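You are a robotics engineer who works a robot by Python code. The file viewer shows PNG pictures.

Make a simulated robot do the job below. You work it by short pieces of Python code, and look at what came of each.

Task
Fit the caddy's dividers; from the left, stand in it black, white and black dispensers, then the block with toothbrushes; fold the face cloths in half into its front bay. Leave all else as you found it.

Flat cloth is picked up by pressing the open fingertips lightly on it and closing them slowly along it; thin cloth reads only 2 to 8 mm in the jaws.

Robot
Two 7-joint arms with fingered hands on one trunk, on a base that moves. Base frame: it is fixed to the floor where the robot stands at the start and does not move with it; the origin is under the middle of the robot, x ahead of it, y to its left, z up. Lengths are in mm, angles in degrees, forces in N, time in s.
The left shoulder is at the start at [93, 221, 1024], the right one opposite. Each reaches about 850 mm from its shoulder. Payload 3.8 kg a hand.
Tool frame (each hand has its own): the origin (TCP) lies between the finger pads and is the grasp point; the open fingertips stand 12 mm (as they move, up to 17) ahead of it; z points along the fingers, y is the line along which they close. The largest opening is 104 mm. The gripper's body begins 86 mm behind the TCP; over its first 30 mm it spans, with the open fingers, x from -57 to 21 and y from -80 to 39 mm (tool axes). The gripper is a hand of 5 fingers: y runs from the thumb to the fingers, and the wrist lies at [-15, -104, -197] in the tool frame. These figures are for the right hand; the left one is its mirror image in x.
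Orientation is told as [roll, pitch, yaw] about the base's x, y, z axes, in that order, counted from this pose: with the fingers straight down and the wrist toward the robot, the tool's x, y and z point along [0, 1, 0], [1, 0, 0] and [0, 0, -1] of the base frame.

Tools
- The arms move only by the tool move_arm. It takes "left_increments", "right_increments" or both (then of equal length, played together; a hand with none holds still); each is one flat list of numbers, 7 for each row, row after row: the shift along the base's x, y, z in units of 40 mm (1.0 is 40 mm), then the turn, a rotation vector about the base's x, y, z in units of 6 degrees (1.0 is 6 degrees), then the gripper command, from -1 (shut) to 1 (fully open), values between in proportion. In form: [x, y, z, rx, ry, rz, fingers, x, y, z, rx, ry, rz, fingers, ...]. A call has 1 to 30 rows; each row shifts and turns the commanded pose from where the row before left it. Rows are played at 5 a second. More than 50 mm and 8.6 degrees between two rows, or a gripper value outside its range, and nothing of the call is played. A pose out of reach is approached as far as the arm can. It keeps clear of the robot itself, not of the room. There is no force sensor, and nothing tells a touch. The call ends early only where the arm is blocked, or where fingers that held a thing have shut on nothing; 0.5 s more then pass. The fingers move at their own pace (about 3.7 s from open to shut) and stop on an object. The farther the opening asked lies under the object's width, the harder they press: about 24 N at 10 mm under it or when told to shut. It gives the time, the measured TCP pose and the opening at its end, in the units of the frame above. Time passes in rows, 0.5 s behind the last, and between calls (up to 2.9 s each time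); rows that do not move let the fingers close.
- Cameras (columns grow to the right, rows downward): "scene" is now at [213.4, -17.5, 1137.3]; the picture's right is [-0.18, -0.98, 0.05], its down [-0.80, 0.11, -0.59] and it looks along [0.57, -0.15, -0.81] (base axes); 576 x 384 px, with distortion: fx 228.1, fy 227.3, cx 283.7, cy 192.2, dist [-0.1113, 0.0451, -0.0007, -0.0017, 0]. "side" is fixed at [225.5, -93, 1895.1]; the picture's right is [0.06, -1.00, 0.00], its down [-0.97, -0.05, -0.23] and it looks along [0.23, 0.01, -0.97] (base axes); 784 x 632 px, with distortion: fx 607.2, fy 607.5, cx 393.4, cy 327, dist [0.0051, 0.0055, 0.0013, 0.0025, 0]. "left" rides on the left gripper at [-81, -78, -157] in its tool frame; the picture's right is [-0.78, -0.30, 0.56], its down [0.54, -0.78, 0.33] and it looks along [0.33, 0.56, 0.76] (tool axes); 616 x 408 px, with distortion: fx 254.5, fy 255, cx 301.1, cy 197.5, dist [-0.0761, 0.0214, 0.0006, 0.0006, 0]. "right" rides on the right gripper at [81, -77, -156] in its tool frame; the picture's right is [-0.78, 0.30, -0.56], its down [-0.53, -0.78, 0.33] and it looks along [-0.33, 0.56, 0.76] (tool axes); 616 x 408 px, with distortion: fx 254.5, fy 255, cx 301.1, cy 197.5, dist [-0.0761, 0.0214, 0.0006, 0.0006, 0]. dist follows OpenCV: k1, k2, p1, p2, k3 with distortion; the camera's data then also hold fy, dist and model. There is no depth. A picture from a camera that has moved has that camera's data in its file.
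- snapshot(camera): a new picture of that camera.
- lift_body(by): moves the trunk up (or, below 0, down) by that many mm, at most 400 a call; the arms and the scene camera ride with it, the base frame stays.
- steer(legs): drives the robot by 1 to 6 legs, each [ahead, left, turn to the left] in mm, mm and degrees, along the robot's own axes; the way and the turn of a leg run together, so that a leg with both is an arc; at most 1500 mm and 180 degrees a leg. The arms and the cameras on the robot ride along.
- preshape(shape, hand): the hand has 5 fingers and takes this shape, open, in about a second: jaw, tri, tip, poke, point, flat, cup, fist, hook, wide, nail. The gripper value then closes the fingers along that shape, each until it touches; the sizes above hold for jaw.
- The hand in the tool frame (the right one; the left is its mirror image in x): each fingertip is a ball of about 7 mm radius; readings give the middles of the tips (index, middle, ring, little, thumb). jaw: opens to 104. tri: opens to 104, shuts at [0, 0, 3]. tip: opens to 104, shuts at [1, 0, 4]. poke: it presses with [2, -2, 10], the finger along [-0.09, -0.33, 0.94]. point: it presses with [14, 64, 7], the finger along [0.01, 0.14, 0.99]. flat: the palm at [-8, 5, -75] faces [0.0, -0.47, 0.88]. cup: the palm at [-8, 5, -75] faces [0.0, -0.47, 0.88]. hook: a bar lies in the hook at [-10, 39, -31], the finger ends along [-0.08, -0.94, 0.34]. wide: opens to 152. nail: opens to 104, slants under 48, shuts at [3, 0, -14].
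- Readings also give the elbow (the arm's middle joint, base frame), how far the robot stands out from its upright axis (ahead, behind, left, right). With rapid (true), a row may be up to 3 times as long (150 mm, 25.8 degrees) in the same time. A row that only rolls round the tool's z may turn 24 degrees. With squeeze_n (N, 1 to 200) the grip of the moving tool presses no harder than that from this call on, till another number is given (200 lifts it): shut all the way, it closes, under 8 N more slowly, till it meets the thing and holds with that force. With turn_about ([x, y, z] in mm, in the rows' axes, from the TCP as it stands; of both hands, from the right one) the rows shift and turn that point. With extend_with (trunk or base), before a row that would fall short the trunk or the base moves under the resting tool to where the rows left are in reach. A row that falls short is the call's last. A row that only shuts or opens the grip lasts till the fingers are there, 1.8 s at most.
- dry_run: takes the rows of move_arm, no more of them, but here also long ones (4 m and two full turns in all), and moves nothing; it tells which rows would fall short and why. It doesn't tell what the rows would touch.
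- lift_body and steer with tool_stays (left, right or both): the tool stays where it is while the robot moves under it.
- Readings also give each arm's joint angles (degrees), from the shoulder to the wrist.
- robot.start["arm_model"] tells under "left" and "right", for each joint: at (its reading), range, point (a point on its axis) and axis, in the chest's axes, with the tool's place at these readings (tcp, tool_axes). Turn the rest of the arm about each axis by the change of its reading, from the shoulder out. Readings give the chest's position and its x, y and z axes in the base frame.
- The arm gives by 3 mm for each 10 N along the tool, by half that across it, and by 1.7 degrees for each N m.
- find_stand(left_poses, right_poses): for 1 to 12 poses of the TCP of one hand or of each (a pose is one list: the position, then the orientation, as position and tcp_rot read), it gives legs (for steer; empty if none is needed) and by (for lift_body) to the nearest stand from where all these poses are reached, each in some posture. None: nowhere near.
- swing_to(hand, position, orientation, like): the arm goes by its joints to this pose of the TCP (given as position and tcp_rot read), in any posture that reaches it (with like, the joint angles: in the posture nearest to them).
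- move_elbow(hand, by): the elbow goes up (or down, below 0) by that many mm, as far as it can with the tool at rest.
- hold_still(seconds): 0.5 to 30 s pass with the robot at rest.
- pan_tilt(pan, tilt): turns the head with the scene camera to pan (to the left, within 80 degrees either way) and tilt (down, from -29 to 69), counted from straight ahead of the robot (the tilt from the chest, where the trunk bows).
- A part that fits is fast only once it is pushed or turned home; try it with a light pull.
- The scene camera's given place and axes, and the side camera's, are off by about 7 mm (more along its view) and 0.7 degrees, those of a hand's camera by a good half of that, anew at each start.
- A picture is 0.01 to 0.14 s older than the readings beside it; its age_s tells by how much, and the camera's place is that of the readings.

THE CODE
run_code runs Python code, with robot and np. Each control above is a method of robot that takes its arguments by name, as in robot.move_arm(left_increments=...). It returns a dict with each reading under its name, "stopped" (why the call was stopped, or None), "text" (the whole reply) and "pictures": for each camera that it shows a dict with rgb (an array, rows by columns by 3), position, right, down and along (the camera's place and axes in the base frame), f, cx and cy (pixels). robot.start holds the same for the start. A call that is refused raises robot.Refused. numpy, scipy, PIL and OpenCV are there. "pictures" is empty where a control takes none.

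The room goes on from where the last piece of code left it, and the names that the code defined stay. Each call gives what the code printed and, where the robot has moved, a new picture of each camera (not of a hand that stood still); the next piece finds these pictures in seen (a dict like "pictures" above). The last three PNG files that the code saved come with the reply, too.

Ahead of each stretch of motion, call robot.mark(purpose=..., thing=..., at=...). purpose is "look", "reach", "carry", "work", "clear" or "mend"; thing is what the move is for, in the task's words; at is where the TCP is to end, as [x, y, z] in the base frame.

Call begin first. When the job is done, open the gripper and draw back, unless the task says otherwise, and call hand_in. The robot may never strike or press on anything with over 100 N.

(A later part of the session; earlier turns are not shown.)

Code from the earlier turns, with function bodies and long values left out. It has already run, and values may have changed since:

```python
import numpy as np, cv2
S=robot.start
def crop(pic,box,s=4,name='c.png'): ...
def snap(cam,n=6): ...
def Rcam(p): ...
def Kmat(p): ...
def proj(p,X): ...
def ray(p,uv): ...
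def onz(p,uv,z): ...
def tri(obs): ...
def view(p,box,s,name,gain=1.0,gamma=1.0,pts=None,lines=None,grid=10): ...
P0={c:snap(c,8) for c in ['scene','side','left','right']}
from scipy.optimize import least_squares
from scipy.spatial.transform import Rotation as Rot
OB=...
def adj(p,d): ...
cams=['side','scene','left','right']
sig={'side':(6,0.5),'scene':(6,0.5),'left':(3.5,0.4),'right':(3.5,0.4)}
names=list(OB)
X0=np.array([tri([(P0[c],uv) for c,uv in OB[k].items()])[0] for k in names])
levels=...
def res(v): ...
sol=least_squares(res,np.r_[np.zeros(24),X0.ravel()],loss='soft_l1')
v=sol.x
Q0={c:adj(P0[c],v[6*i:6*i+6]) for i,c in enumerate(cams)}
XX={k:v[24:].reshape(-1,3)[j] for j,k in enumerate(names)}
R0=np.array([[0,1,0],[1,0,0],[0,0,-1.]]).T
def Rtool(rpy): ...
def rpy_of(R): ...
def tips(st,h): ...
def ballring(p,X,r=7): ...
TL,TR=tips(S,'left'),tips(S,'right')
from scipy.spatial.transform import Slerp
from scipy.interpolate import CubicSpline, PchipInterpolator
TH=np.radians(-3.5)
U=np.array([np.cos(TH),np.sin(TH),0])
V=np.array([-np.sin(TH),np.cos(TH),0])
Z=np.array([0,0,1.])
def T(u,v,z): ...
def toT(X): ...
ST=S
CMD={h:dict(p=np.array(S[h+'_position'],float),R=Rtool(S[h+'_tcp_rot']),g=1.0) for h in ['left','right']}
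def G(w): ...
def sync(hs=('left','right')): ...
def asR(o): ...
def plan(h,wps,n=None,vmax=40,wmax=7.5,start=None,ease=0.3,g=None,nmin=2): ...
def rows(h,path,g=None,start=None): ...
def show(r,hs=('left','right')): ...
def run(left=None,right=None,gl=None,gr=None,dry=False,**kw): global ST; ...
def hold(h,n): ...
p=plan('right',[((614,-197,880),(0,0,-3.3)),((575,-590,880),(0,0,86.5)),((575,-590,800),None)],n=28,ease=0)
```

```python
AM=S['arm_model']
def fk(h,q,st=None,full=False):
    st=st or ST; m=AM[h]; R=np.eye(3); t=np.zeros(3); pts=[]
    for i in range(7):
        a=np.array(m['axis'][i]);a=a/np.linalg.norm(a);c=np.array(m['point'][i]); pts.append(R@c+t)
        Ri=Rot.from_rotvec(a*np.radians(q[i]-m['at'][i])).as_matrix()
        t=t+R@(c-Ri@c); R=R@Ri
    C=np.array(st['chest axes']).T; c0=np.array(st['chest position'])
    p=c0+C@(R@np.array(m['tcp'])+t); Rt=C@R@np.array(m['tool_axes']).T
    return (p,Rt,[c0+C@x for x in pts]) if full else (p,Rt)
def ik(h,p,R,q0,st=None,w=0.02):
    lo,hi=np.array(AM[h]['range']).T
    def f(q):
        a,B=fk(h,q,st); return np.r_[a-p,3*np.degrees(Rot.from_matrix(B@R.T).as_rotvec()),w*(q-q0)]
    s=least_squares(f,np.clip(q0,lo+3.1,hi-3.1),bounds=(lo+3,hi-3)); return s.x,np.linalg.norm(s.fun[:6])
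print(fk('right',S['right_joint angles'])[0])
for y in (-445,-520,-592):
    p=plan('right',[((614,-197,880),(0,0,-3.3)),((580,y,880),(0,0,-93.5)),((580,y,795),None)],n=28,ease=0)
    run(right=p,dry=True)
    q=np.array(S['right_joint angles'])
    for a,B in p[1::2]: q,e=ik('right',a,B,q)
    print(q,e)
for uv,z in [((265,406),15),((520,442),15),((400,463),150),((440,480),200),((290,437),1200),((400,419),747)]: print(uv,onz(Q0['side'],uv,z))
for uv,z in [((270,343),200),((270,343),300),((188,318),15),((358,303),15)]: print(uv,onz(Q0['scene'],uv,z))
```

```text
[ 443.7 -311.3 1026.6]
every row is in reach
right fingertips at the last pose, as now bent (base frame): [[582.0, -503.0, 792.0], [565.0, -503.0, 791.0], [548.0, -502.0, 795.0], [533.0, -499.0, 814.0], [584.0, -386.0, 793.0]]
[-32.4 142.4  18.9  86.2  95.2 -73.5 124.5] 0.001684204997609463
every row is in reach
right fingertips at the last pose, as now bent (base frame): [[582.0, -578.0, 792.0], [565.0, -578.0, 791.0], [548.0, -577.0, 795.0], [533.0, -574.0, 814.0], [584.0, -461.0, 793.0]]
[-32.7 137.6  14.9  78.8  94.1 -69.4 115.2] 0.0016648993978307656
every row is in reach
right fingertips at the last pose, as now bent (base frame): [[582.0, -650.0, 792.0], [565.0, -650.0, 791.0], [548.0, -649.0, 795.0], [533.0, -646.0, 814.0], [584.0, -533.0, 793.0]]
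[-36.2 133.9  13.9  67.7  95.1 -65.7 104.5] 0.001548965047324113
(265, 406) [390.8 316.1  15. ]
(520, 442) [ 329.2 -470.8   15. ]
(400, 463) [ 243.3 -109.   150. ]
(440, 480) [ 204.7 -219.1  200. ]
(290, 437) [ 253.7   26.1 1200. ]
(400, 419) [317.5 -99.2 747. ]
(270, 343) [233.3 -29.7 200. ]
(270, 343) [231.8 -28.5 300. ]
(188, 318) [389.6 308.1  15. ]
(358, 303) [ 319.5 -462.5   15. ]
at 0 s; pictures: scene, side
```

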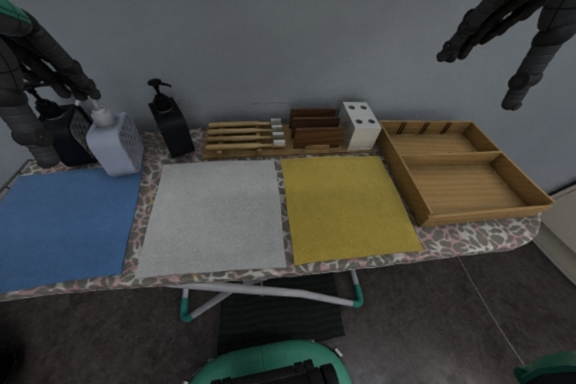

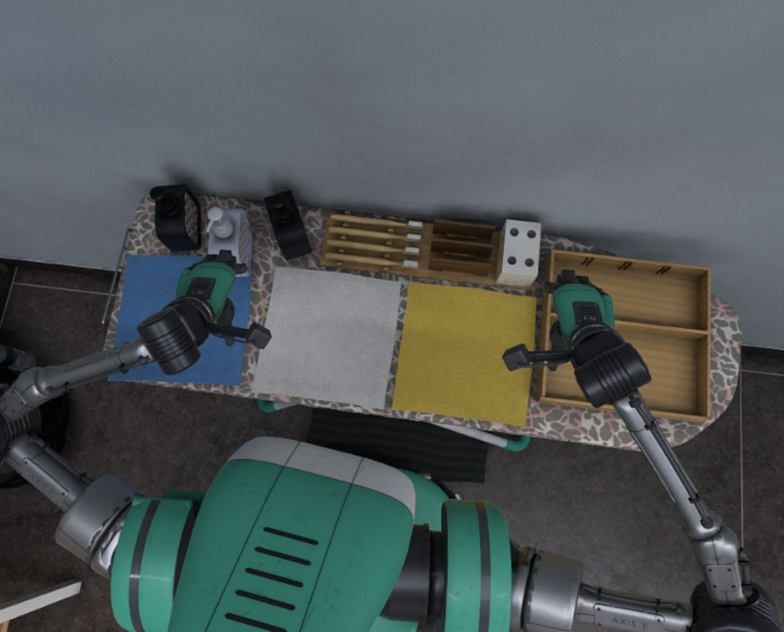

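```python
robot.mark(purpose='reach',thing='front divider',at=[614,-197,800])
p=plan('right',[((575,-225,935),(0,0,-2)),((613,-197,850),(0,0,-3.3))],n=16)
r=run(right=p,gr=G(24))
print(r['right_fingertips'])
P1={c:snap(c,6) for c in ['scene','side','right']}; S1=ST
view(P1['right'],(60,60,460,360),3.5,'a.png',1.6,0.8,grid=20)
view(P1['scene'],(260,20,440,180),7,'b.png',1.8,0.7)
view(P1['side'],(390,170,560,350),7,'c.png',1.8,0.7)
```

```text
t 3.7 stopped None base [1.1, 1.5, -0.1] chest [54.7, -0.0, 1036.3]
right [613.0, -197.1, 850.0] [0.1, 0.2, -3.4] w 23.1 err [ 0.  -0.1  0. ] q [-32.2, 135.1, 43.8, 107.2, 76.9, -49.7, 69.3] elb [274.1, -412.9, 1152.9]
[[5.5, 19.3, 4.2], [-10.9, 19.3, 4.6], [-27.2, 19.0, 0.1], [-42.1, 22.2, -12.0], [0.7, -19.2, 3.6]]
at 4 s; pictures: scene, right, side, a.png, b.png, c.png
```

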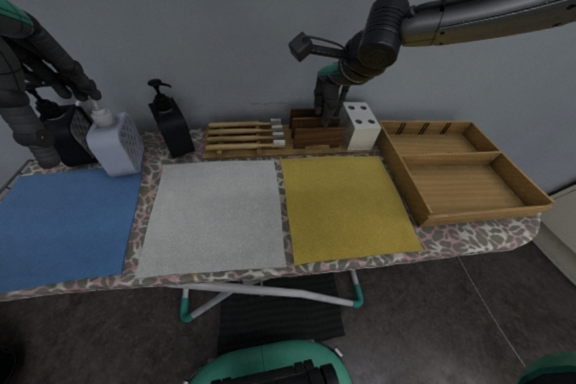

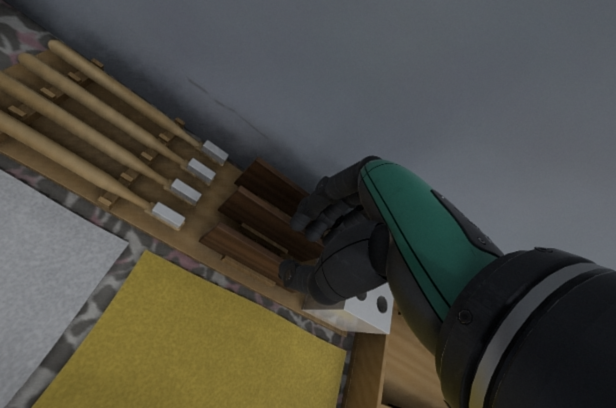

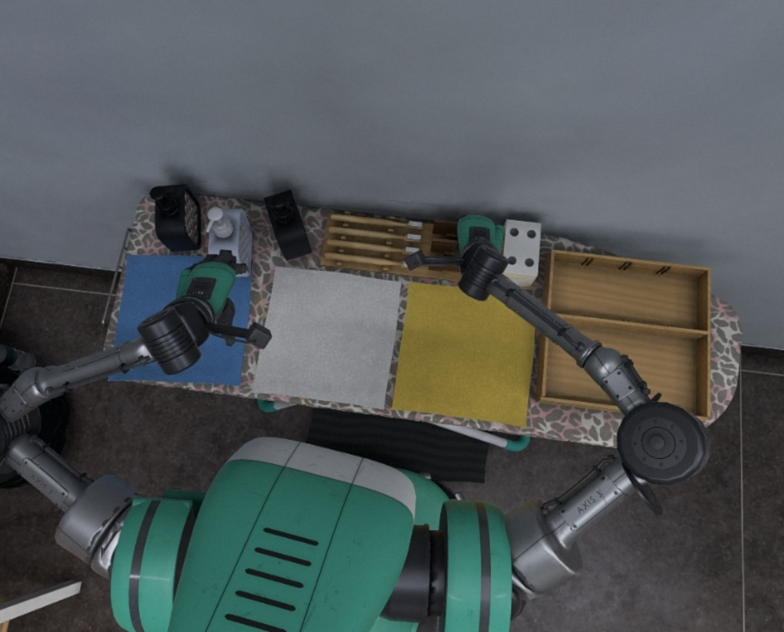

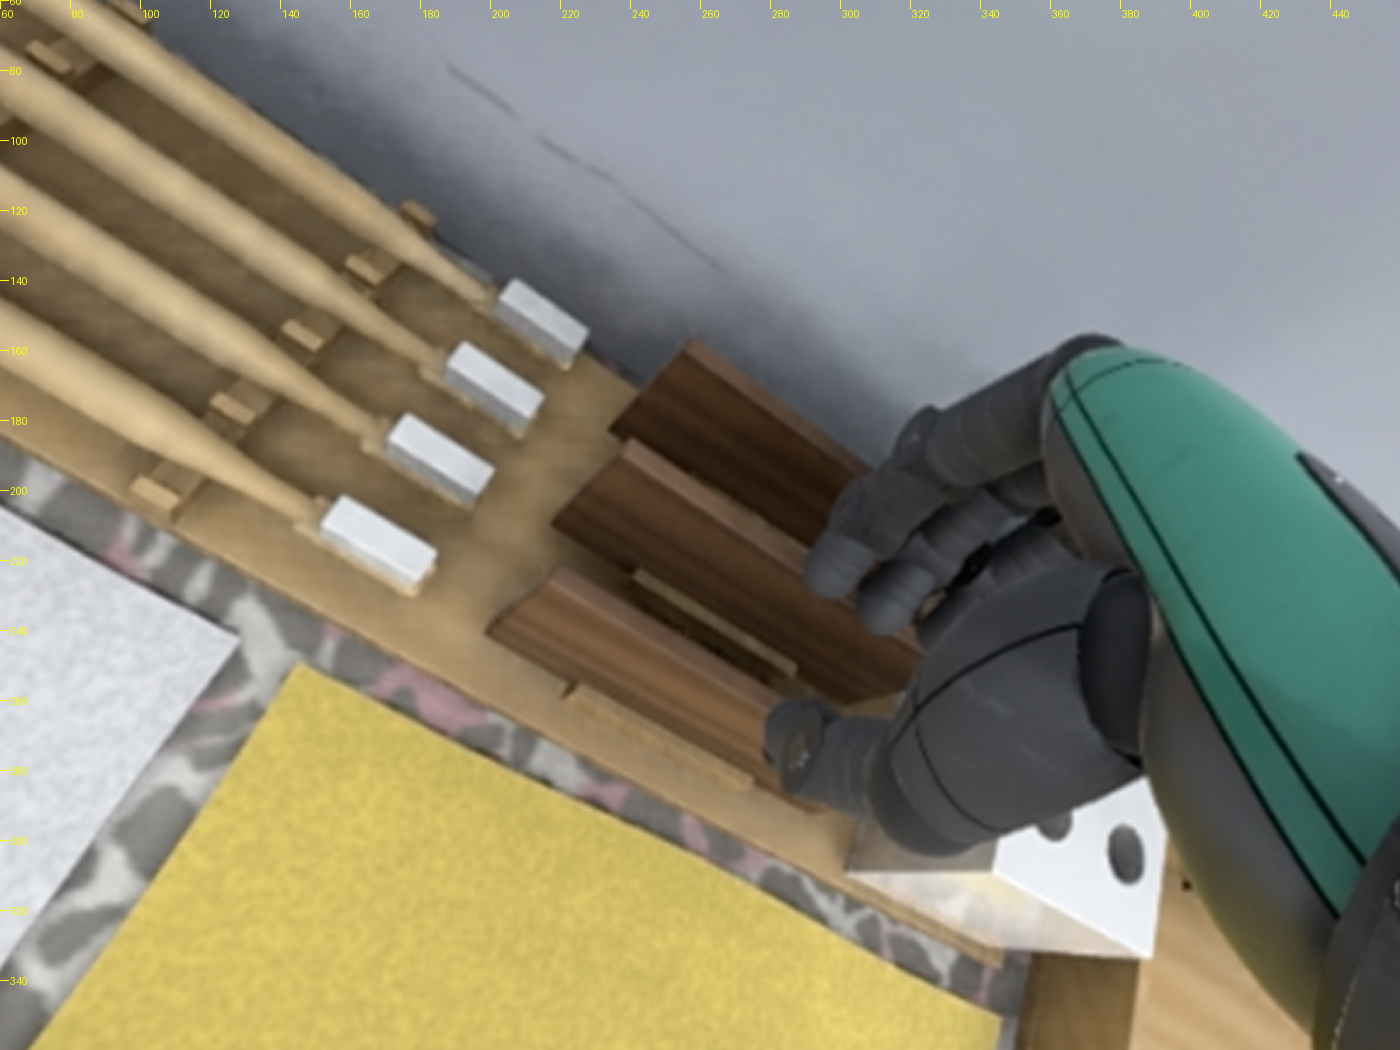

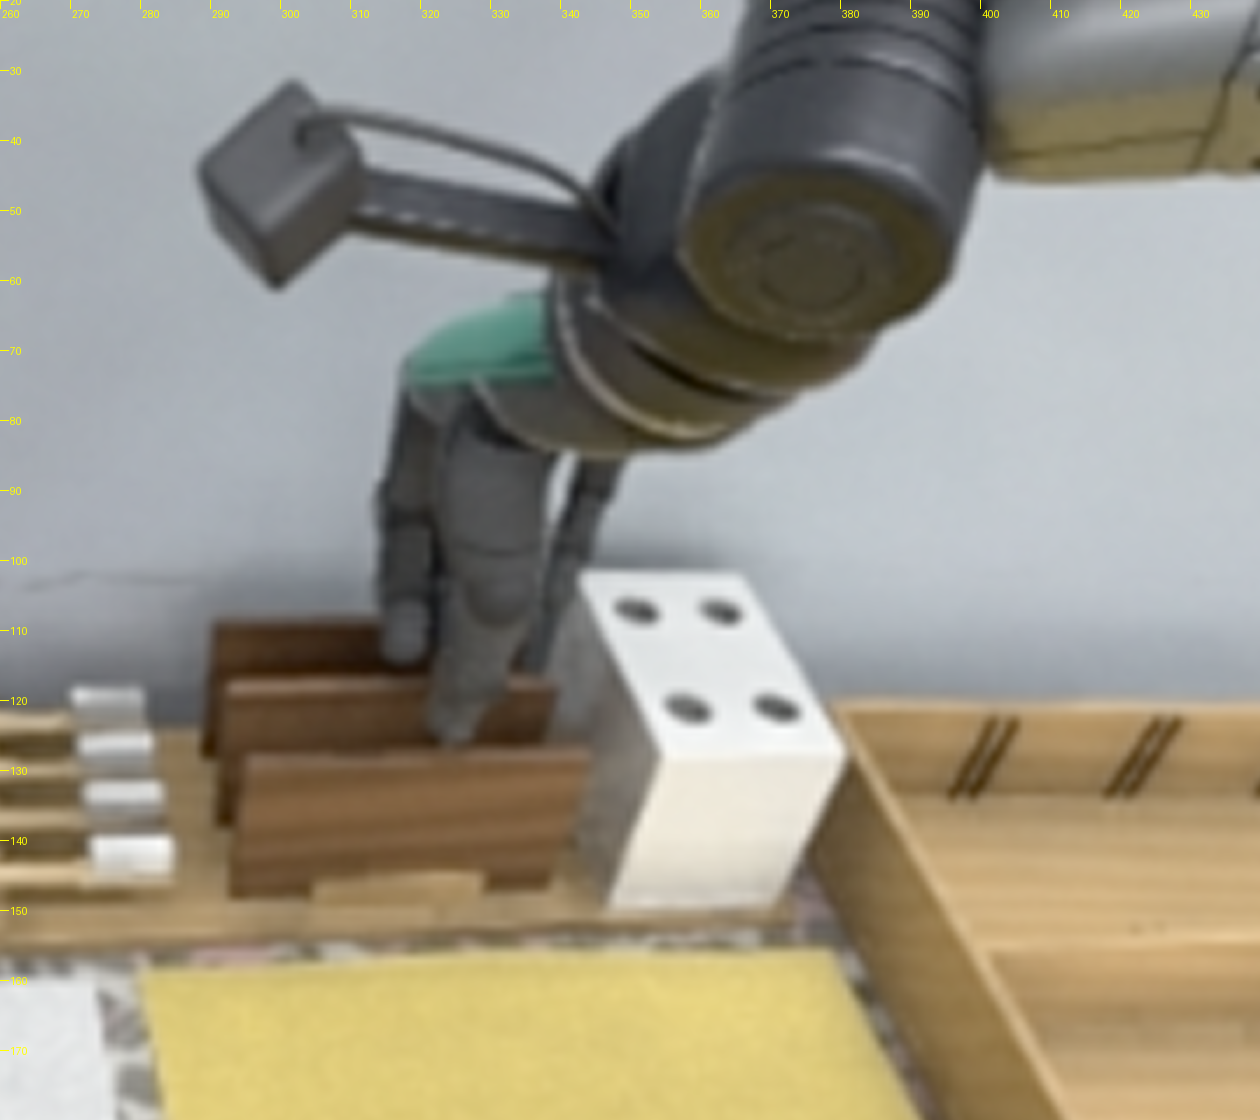

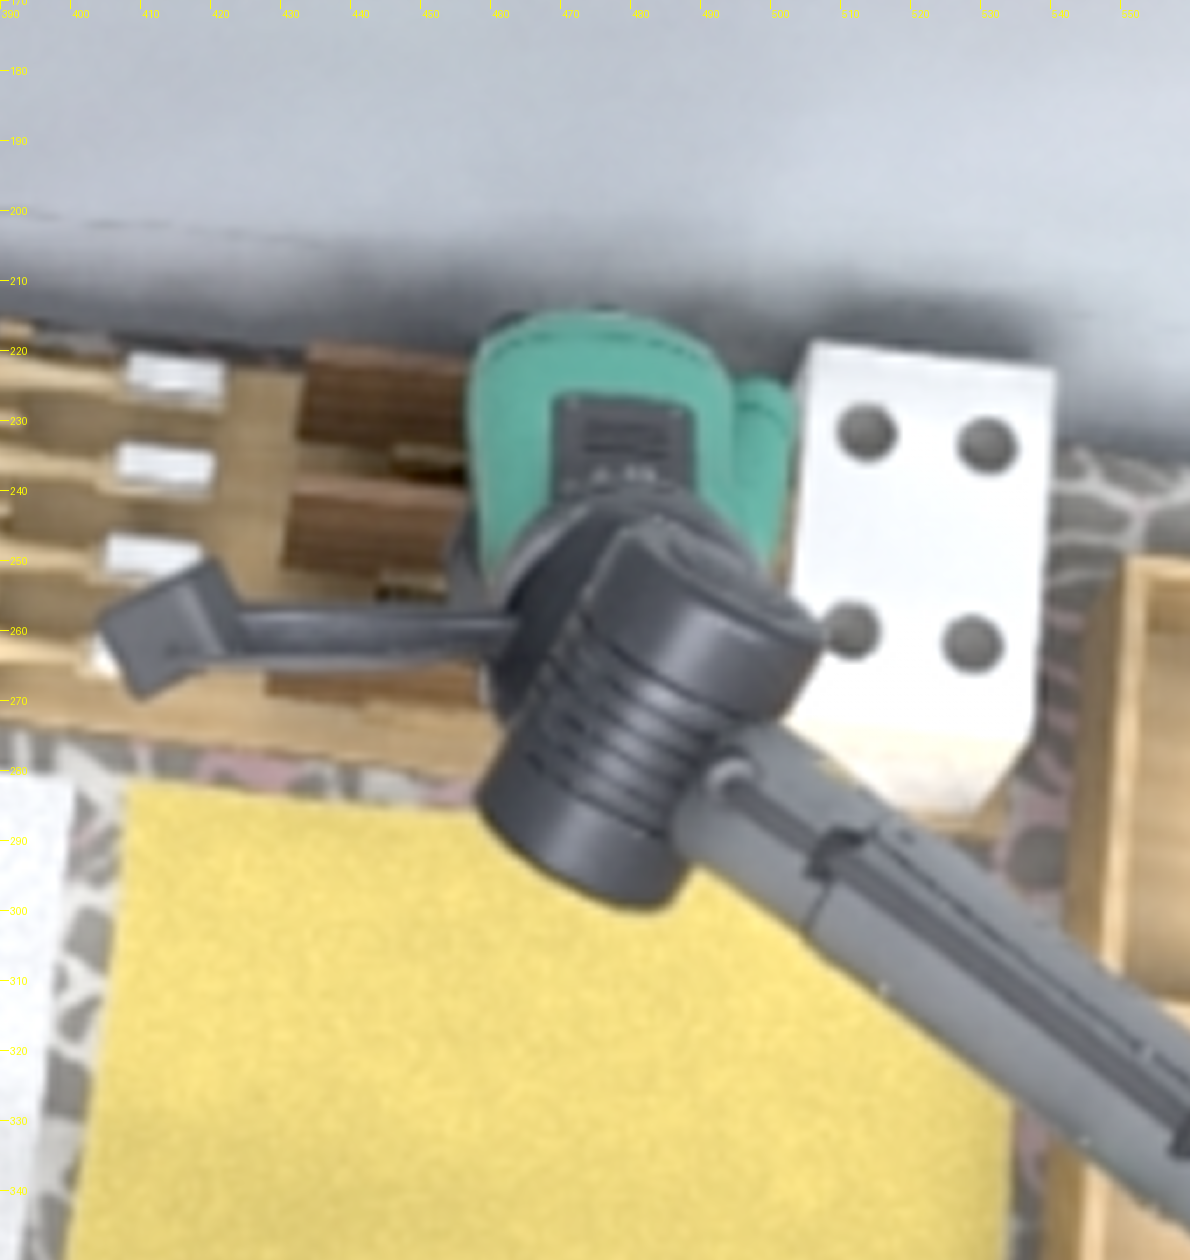

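```python
def px(box,s,pts): return {k:(box[0]+v[0]/s,box[1]+v[1]/s) for k,v in pts.items()}
VIEWS={c:dict(p=P0[c],cam=c,st=S,ob={k:OB[k][c] for k in OB if c in OB[k]}) for c in cams}
VIEWS['r1']=dict(p=P1['right'],cam='right',st=S1,ob=px((60,60),3.5,dict(b1=(542,310),b2=(498,375),b3=(445,448),b4=(383,532),W_br=(240,636),Y_bl=(299,662),Y_br=(1002,1018),B_fl=(992,873),B_fr=(1153,959),B_fl0=(845,872),h_fr=(1126,854),crackL=(445,62),D1l=(557,568),D2l=(628,442),D3l=(690,342))))
def pnp(p,ob,X=None,prior=(10,1.5)):
    X=X or XX; ks=list(ob); A=np.array([X[k] for k in ks]); B=np.array([ob[k] for k in ks])
    s=least_squares(lambda d: np.r_[((proj(adj(p,d),A)-B)/0.4).ravel(),d[:3]/prior[0],d[3:]/prior[1]],np.zeros(6),loss='soft_l1')
    q=adj(p,s.x); print('d',np.round(s.x,2).tolist(),{k:np.round(e,1).tolist() for k,e in zip(ks,proj(q,A)-B)}); return q
Q1r=pnp(P1['right'],VIEWS['r1']['ob'])
def toolfromcam(q,p,st,h):
    # tool pose in scene frame, taking the told mount as true
    R=Rtool(st[h+'_tcp_rot']); t=np.array(st[h+'_position']); D=Rcam(q).T@Rcam(p)
    return q['position']+D@(t-p['position']), D@R
for q,p,st in [(Q0['right'],P0['right'],S),(Q1r,P1['right'],S1)]:
    t,R=toolfromcam(q,p,st,'right'); print(t,t-st['right_position'],rpy_of(R))
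TR=tips(S1,'right')
view(P1['right'],(250,170,370,310),8,'a.png',2.5,0.7,lines=[ballring(P1['right'],X) for X in TR])
sc=adj(P1['scene'],v[6:12])
view(sc,(290,70,360,140),12,'b.png',2.5,0.7,lines=[ballring(sc,X) for X in TR],pts=proj(sc,[XX[k] for k in ['B_bl','h_bl','h_fl','B_fl']]))
```

```text
d [-1.65, 3.82, 2.72, -0.08, -0.35, 1.16] {'b1': [1.7, 0.4], 'b2': [0.2, 0.3], 'b3': [-0.4, 0.7], 'b4': [-0.4, 0.5], 'W_br': [-0.3, -0.1], 'Y_bl': [-0.3, -0.8], 'Y_br': [0.4, 0.3], 'B_fl': [-0.2, -0.7], 'B_fr': [-0.1, -0.6], 'B_fl0': [0.2, -0.3], 'h_fr': [0.1, 0.0], 'crackL': [1.2, -0.4], 'D1l': [-0.3, 0.1], 'D2l': [0.4, 0.5], 'D3l': [0.0, -0.3]}
[ 442.5 -309.6 1032.5] [-1.7  1.6  5.9] [-0.1 -0.4  0.3]
[ 614.  -192.   853.3] [1.  5.1 3.3] [ 0.  -0.2 -2.2]
at 4 s; pictures: a.png, b.png
```

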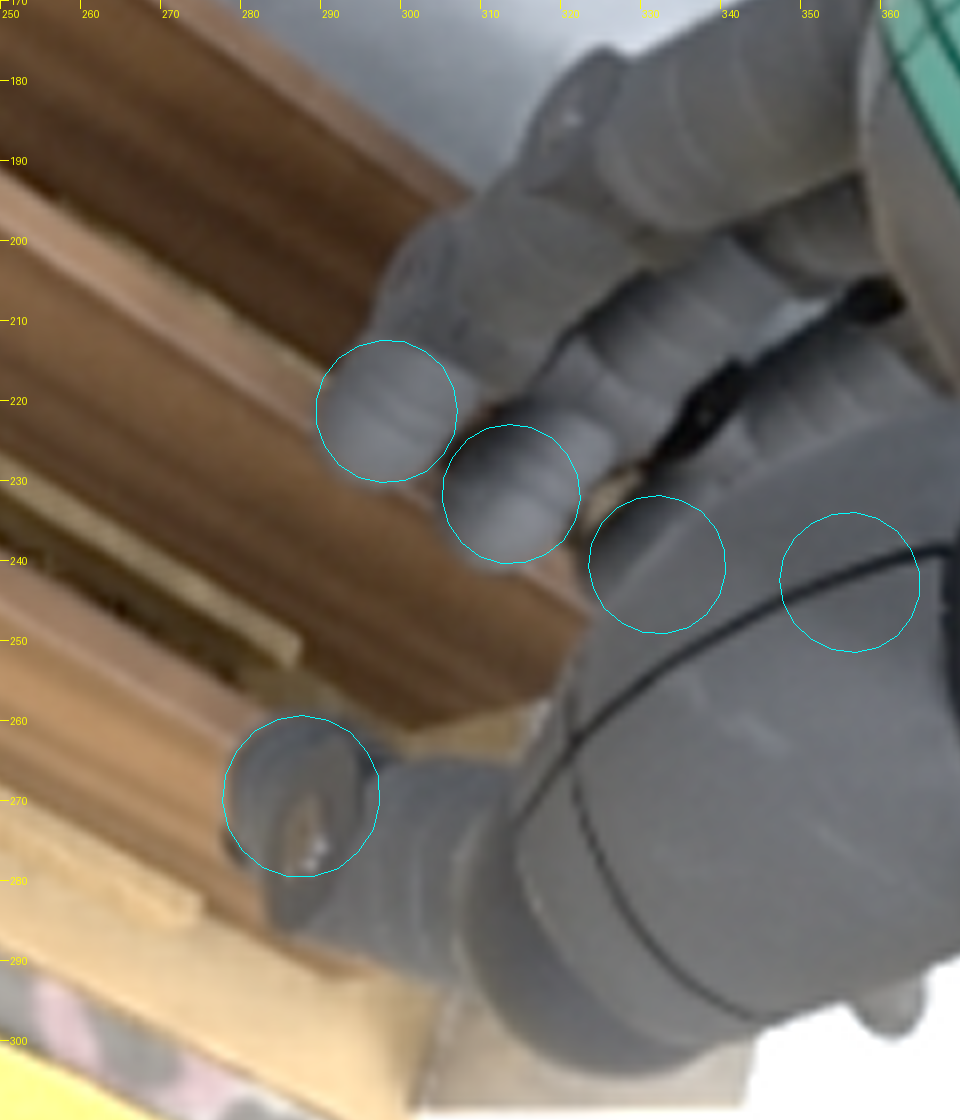

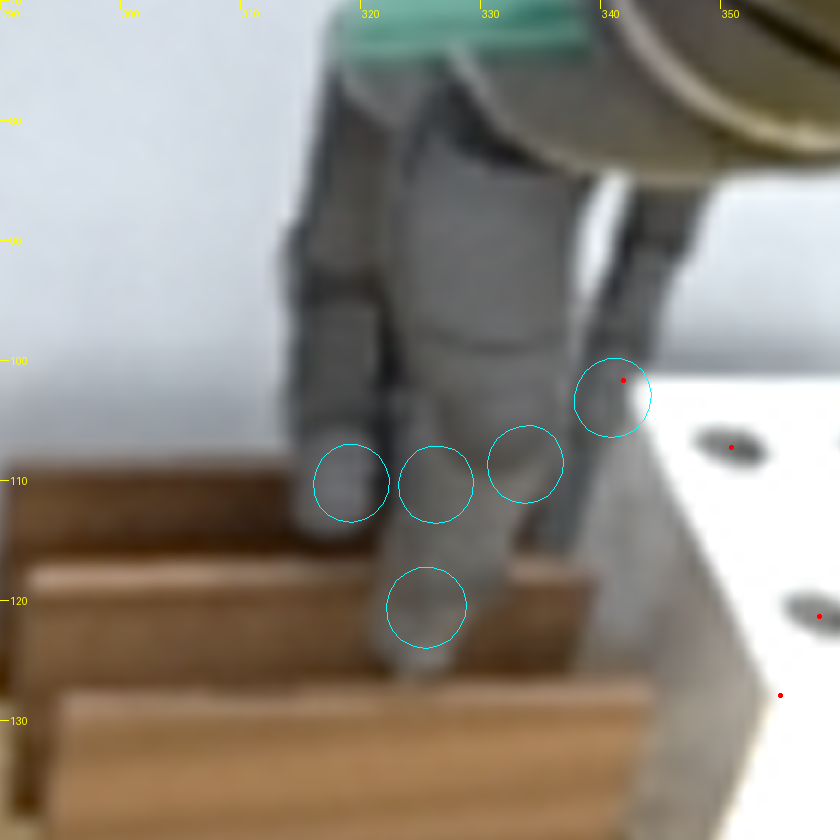

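```python
p=plan('right',[((613,-201.5,797.5),(0,0,-3.8))],n=6)
p=p+[p[-1]]*2
r=run(right=p,gr=[G(24)]*7+[-1])
print(r['right_fingertips'])
P2={c:snap(c,6) for c in ['scene','right']}; S2=ST
view(P2['right'],(140,140,400,360),5,'a.png',2.2,0.7,grid=20)
view(P2['scene'],(270,70,390,170),8,'b.png',2,0.7)
```

```text
t 7.4 stopped None base [1.0, 1.5, -0.1] chest [50.8, 1.2, 1036.6]
right [615.8, -199.2, 818.7] [-0.3, -2.8, -3.6] w 8.5 err [ 2.8  2.3 21.2] q [-35.7, 135.6, 41.5, 108.2, 66.6, -46.4, 77.5] elb [282.8, -411.2, 1142.0]
[[1.2, 5.7, 4.3], [-10.3, 9.4, -0.8], [-27.3, 7.9, 1.2], [-42.3, 9.2, -12.8], [-0.8, -8.5, 1.7]]
at 7 s; pictures: scene, right, left, side, a.png, b.png
```

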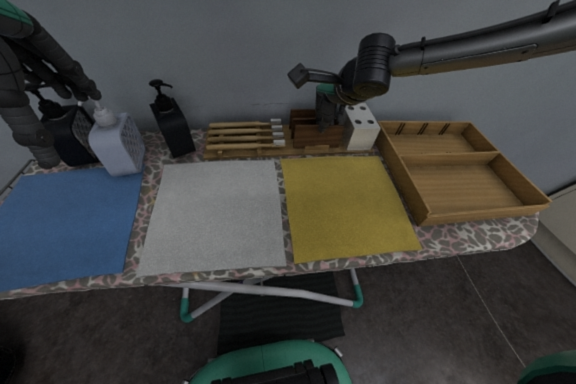

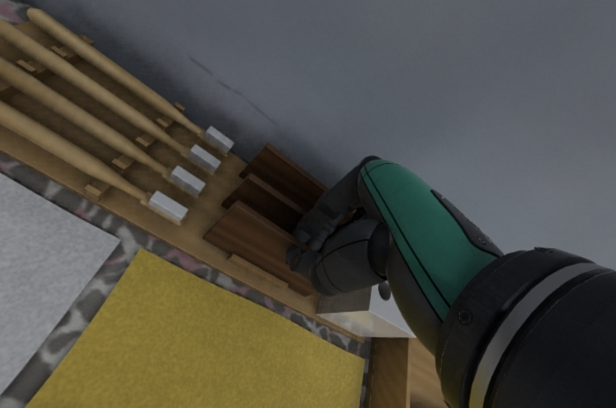

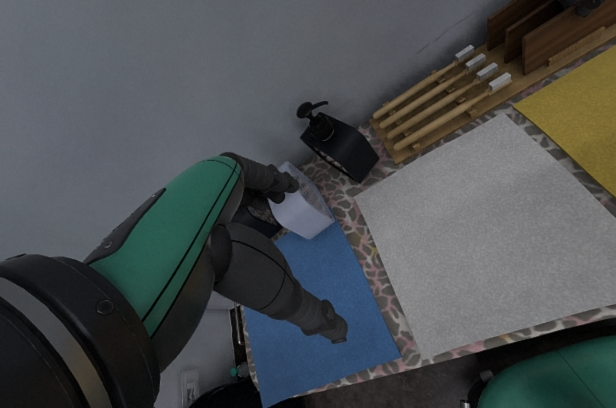

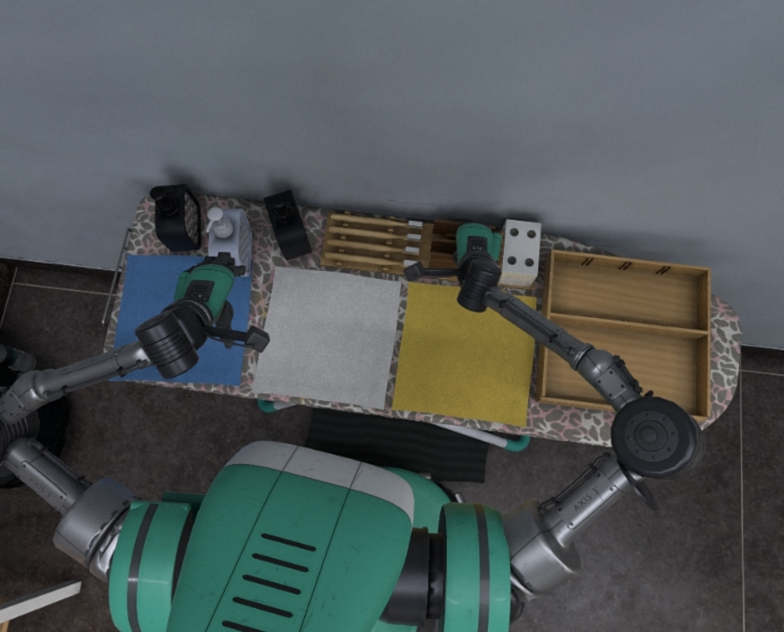

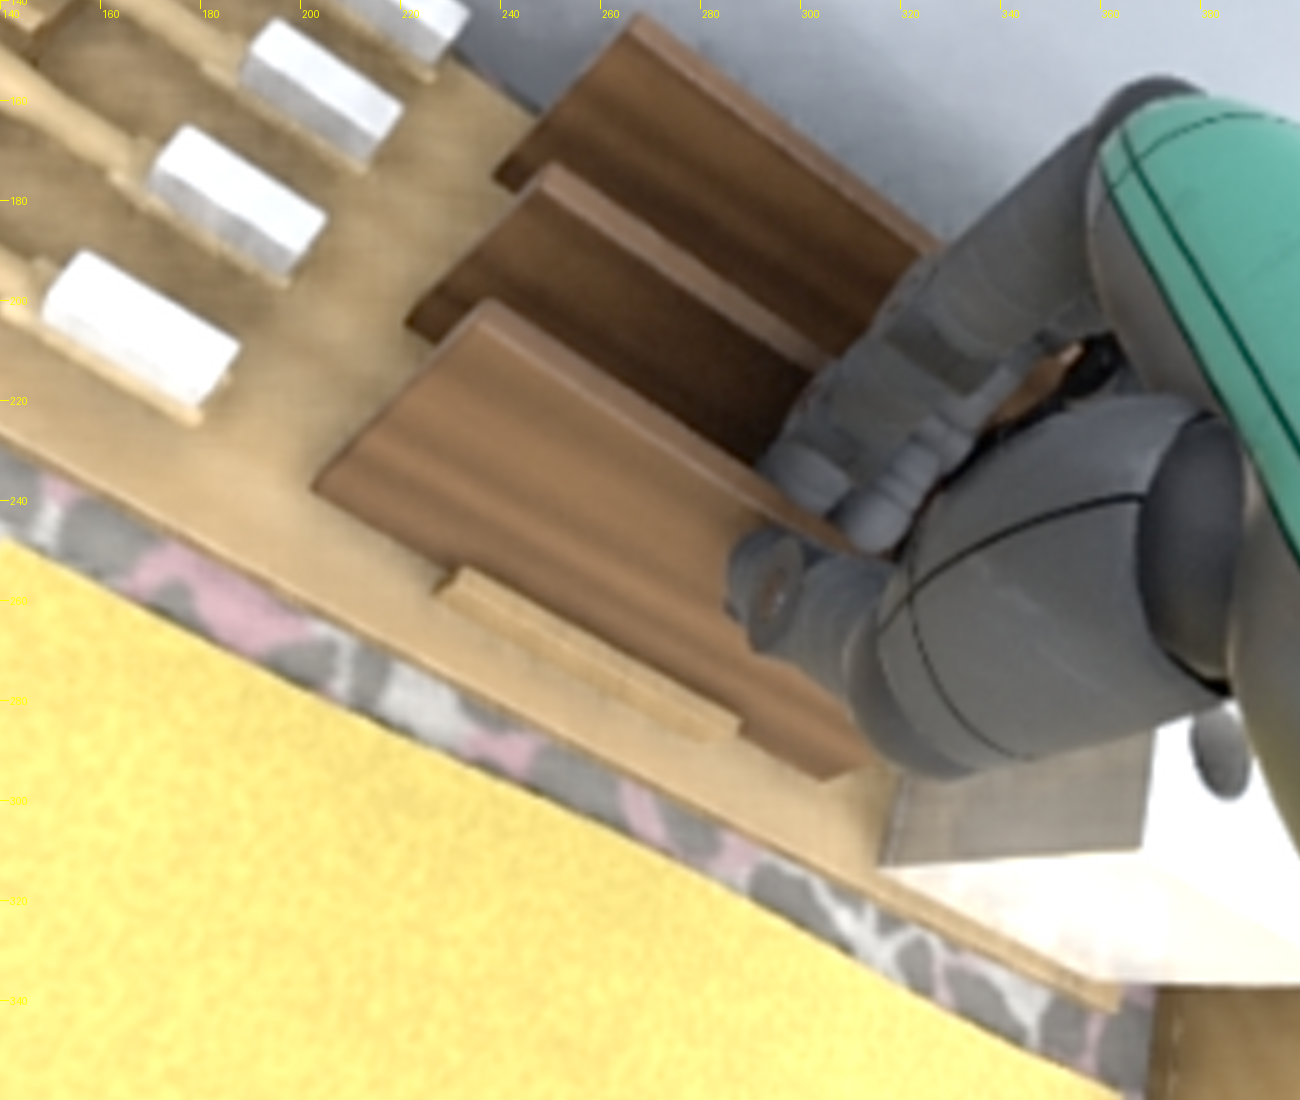

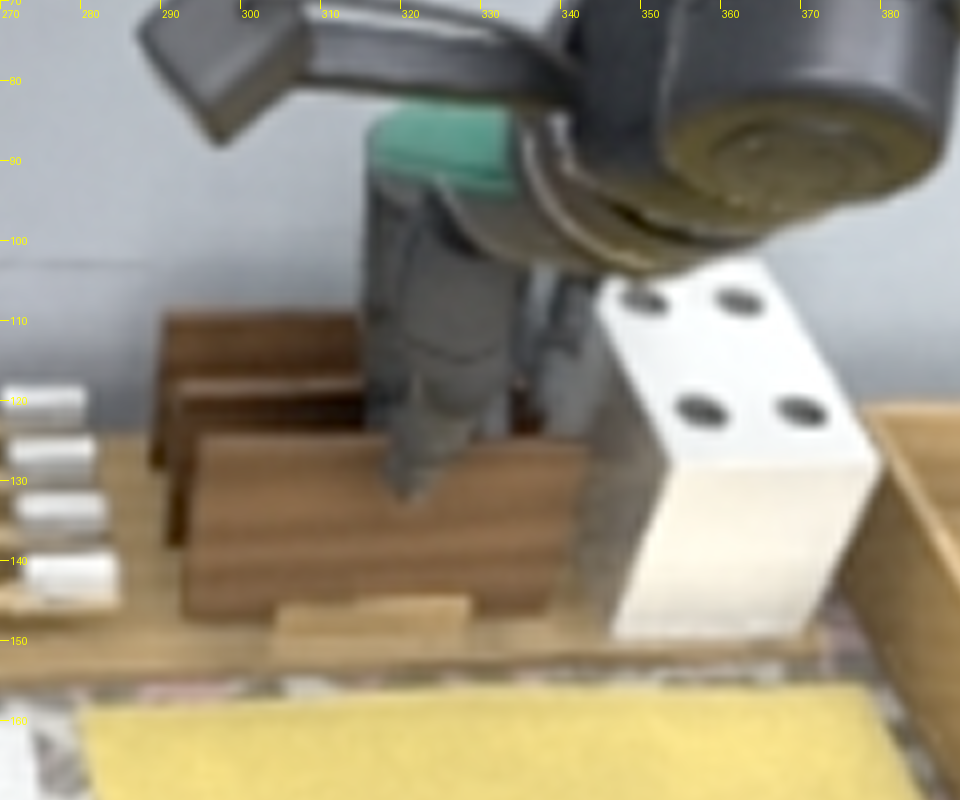

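```python
print(r['text'])
ob=px((140,140),5,dict(b2=(325,80),b3=(240,193),b4=(145,312),B_fl=(1142,848),B_fl0=(878,868),D2l=(547,172),D3l=(636,20)))
ob.update(W_br=(120,240),Y_bl=(139,250),Y_br=(365,359.5))
Q2r=pnp(P2['right'],ob)
t,R=toolfromcam(Q2r,P2['right'],S2,'right'); print(t,toT(t),rpy_of(R))
print(toT(t+np.array(S2['right_fingertips'])@R.T))
sc=adj(P2['scene'],v[6:12])
sc=pnp(sc,px((270,70),8,dict(h_fl=(701,411),h_fr=(802,412),h_br=(739,301),B_fl=(672,466),B_fr=(882,462),B_fl0=(612,636),b4=(75,570),b3=(62,506),Y_bl=(77,712),Y_br=(862,686))))
X,e=tri([(Q2r,(140+487/5,140+309/5)),(sc,(270+203/8,70+440/8))]); print('top left',toT(X),e)
X,e=tri([(Q2r,(140+313/5,140+488/5)),(sc,(270+184/8,70+618/8))]); print('bot left',toT(X),e)
X,e=tri([(Q2r,(140+825/5,140+781/5)),(sc,(270+548/8,70+607/8))]); print('bot right',toT(X),e)
X,e=tri([(Q1r,(60+485/3.5,60+632/3.5)),(Q0['scene'],(195+783/8,90+465/8)),(Q0['left'],(340+930/5,382/5))]); print('bot left before',toT(X),e)
P2['left']=snap('left',6); P2['side']=snap('side',6)
view(P2['left'],(470,0,616,100),9,'a.png',2.5,0.7)
view(P2['right'],(270,190,350,290),12,'b.png',3,0.7,lines=[ballring(P2['right'],X) for X in tips(S2,'right')])
view(P2['side'],(390,190,560,330),7,'c.png',1.8,0.7)
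```

```text
time_s: 7.4
left_position: [457.3, 171.9, 988.5]
left_tcp_rot: [-0.2, -0.6, 0.1]
left_width: 103.7
left_shape: jaw
left_fingertips: [[-5.9, 58.0, 3.2], [10.9, 59.1, 3.7], [27.9, 60.8, 0.0], [42.5, 57.4, -18.8], [-0.4, -58.3, 2.1]]
left_joint angles: [111.1, 62.5, -61.7, 131.9, 77.8, -98.4, 64.9]
left_elbow: [250.0, 468.1, 1050.0]
right_position: [615.8, -199.2, 818.7]
right_tcp_rot: [-0.3, -2.8, -3.6]
right_width: 8.5
right_shape: jaw
right_fingertips: [[1.2, 5.7, 4.3], [-10.3, 9.4, -0.8], [-27.3, 7.9, 1.2], [-42.3, 9.2, -12.8], [-0.8, -8.5, 1.7]]
right_joint angles: [-35.7, 135.6, 41.5, 108.2, 66.6, -46.4, 77.5]
right_elbow: [282.8, -411.2, 1142.0]
right joints allow a turn about the tool's z of: [60.0, -110.0]
trunk travel left (down, up): [-119.0, 338.0]
robot x, y, heading: [1.0, 1.5, -0.1]
stands out: [670.0, 320.0, 540.0, 490.0]
chest position: [50.8, 1.2, 1036.6]
chest axes: [[0.9576, -0.0005, -0.2881], [0.0002, 1.0, -0.0013], [0.2881, 0.0012, 0.9576]]
head pan, tilt: [-10.8, 37.3]
d [-3.43, 5.27, 0.73, -0.34, -1.02, 0.82] {'b2': [0.0, -0.2], 'b3': [0.2, -0.3], 'b4': [-0.5, 2.0], 'B_fl': [-0.0, -0.0], 'B_fl0': [0.5, 0.3], 'D2l': [0.3, 0.2], 'D3l': [-0.8, 0.2], 'W_br': [-0.4, -0.0], 'Y_bl': [0.6, -2.2], 'Y_br': [-0.1, -0.1]}
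[ 616.3 -193.7  821.4] [ 627.  -155.7  821.4] [-0.6 -3.8 -2.8]
[[ 632.9 -154.5  817.5]
 [ 636.4 -165.9  822.9]
 [ 635.3 -182.9  821. ]
 [ 635.8 -197.7  835.2]
 [ 618.6 -156.6  819.1]]
d [1.15, -0.83, 4.1, 0.22, 0.32, -0.02] {'h_fl': [0.0, 0.3], 'h_fr': [-0.1, 0.0], 'h_br': [-0.1, 0.1], 'B_fl': [0.3, -0.0], 'B_fr': [-0.0, -0.0], 'B_fl0': [-0.2, 0.2], 'b4': [-0.4, -0.3], 'b3': [0.0, 0.1], 'Y_bl': [0.1, -0.0], 'Y_br': [0.2, -0.5]}
top left [ 633.3 -101.5  815.5] [array([-0., -0.]), array([0., 0.])]
bot left [620.3 -99.7 758.5] [array([-0.4, -0.3]), array([0.2, 0. ])]
bot right [ 619.  -214.4  758.3] [array([0.9, 0.1]), array([-0.3,  0.2])]
bot left before [620.4 -99.6 754.1] [array([-0.3, -0.2]), array([0.1, 0.1]), array([-0. , -0.2])]
at 7 s; pictures: a.png, b.png, c.png
```

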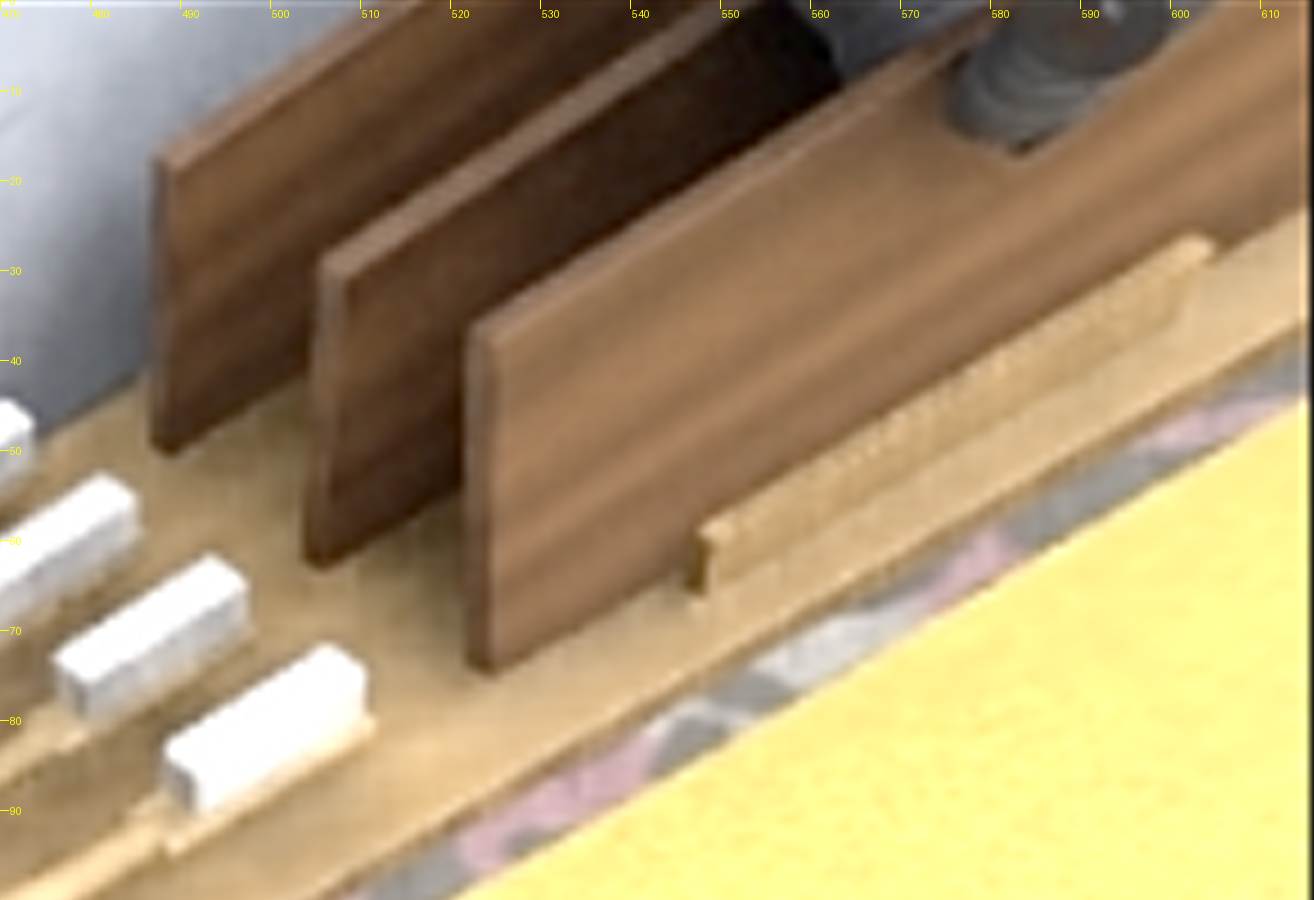

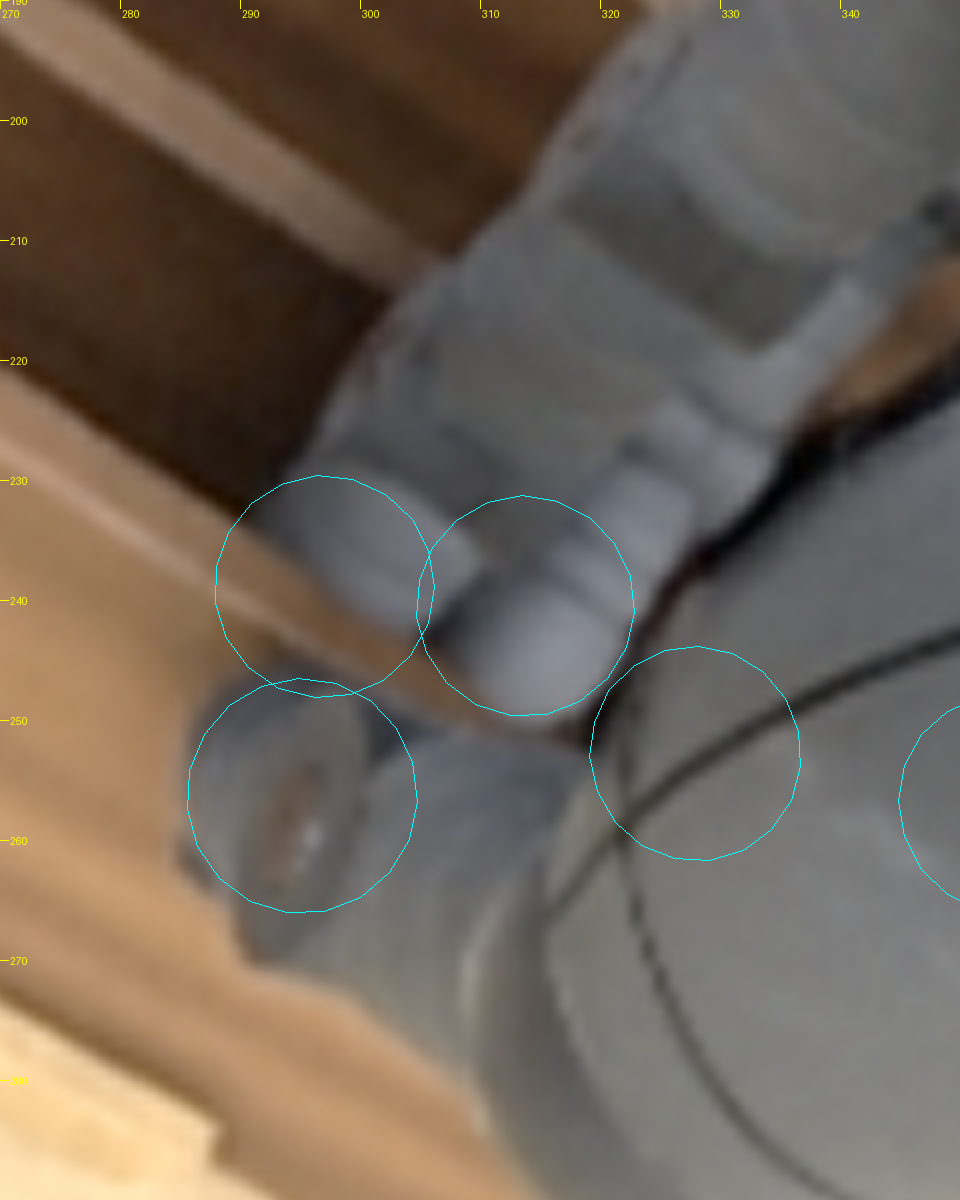

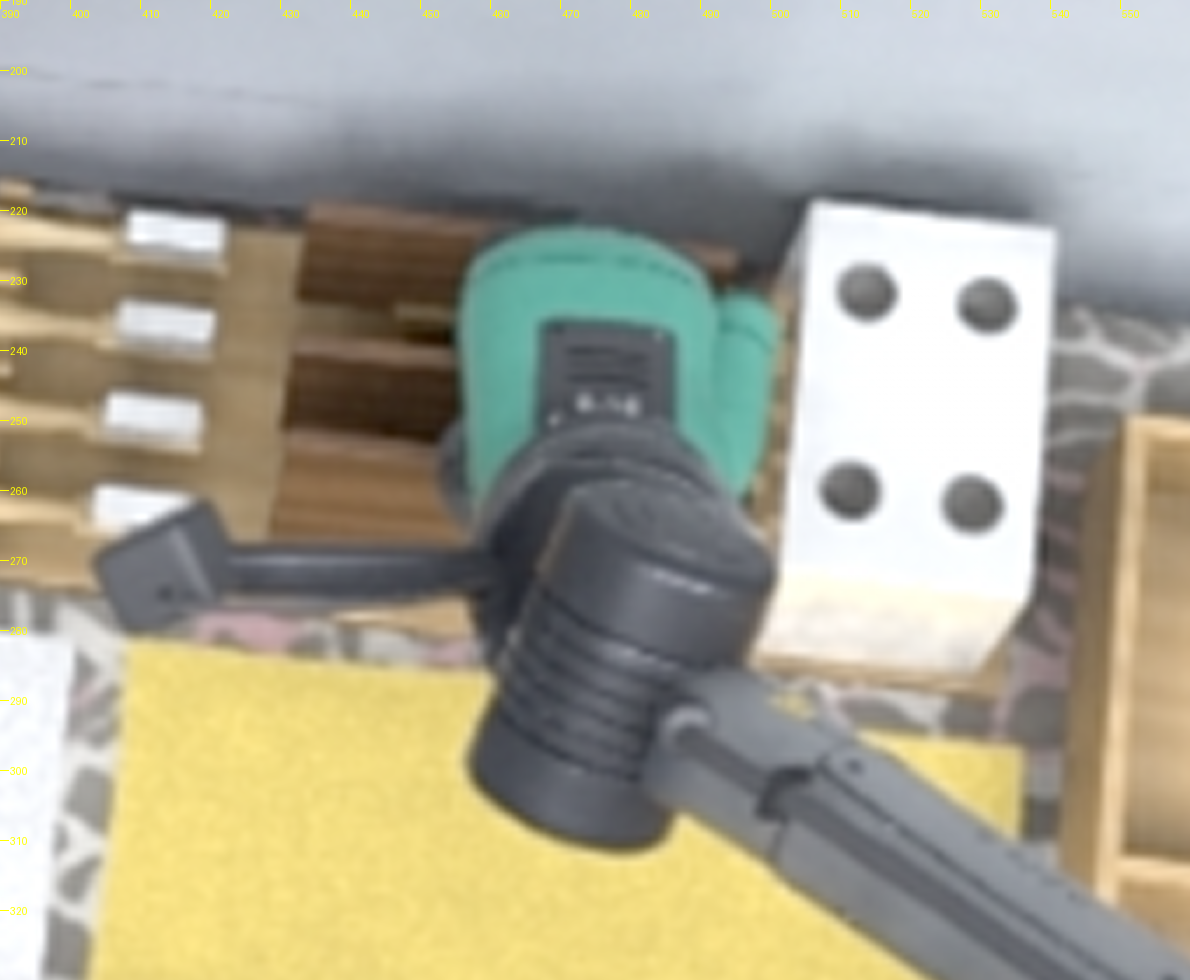

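```python
lf=pnp(P2['left'],{**px((470,0),9,dict(D3l=(165,160),D2l=(335,262),b4=(268,700),b3=(152,612))),'Y_bl':(513,106.3),'W_br':(503.3,112.7),'W_bl':(353.3,198),'R_fl':(396,164.3)})
X,e=tri([(lf,(583.3,17.2)),(sc,(321.4,132.6)),(Q2r,(285,263))]); print('thumb nail',toT(X),e, R.T@(X-t))
X,e=tri([(lf,(583.3,17.2)),(sc,(321.4,132.6))]); print('thumb nail',toT(X),e, R.T@(X-t))
X,e=tri([(Q2r,(140+487/5,140+309/5)),(sc,(270+203/8,70+440/8)),(lf,(470+483/9,332/9))]); print('top left',toT(X),e,R.T@(X-t))
X,e=tri([(Q2r,(140+313/5,140+488/5)),(sc,(270+184/8,70+618/8)),(lf,(470+493/9,676/9))]); print('bot left',toT(X),e,R.T@(X-t))
def inplane(p,st,h,uv,x):
    Rt=Rtool(st[h+'_tcp_rot']); o=Rt.T@(p['position']-st[h+'_position']); d=Rt.T@ray(p,uv); return o+d*(x-o[0])/d[0]
for nm,uv in dict(tip=(298,221),DIP=(305,207),PIP=(324,189),MCP=(368,168)).items(): print(nm,[inplane(P1['right'],S1,'right',uv,x) for x in (6,10,14)])
print(seen.keys())
```

```text
d [4.82, -7.57, -7.38, 1.1, 0.35, -0.19] {'D3l': [-0.2, -0.1], 'D2l': [-0.0, 0.1], 'b4': [0.2, 1.4], 'b3': [0.5, 0.7], 'Y_bl': [-0.1, -0.9], 'W_br': [-0.0, -0.5], 'W_bl': [-0.0, 0.1], 'R_fl': [-0.2, -0.2]}
thumb nail [ 621.2 -161.1  798.7] [array([ 3.1, -2.1]), array([-1. ,  0.8]), array([ 1. , -1.7])] [-5.1 -7.3 22.3]
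thumb nail [ 626.2 -163.9  794.6] [array([ 1.2, -2.4]), array([-0.6,  0.8])] [-7.9 -2.7 26.8]
top left [ 634.5 -101.6  813.7] [array([-0.1, -0.4]), array([-0.1,  0.3]), array([ 0.3, -0.6])] [54.   7.7  7.6]
bot left [621.2 -99.6 756.6] [array([-0.6, -0.7]), array([0. , 0.3]), array([ 0.4, -0.7])] [56.8 -9.4 63.7]
tip [array([ 6. , 19.3,  4. ]), array([10. , 14.2, -4.6]), array([ 14. ,   9. , -13.1])]
DIP [array([ 6. , 31.8,  0.7]), array([10. , 26. , -7.7]), array([ 14. ,  20.2, -16.1])]
PIP [array([  6. ,  41. , -20.1]), array([ 10. ,  34.7, -27.3]), array([ 14. ,  28.4, -34.6])]
MCP [array([  6. ,  36.8, -65.4]), array([ 10. ,  30.8, -70.2]), array([ 14. ,  24.7, -75. ])]
dict_keys(['scene', 'right', 'left', 'side'])
at 7 s; pictures: none, as the robot has not moved
```

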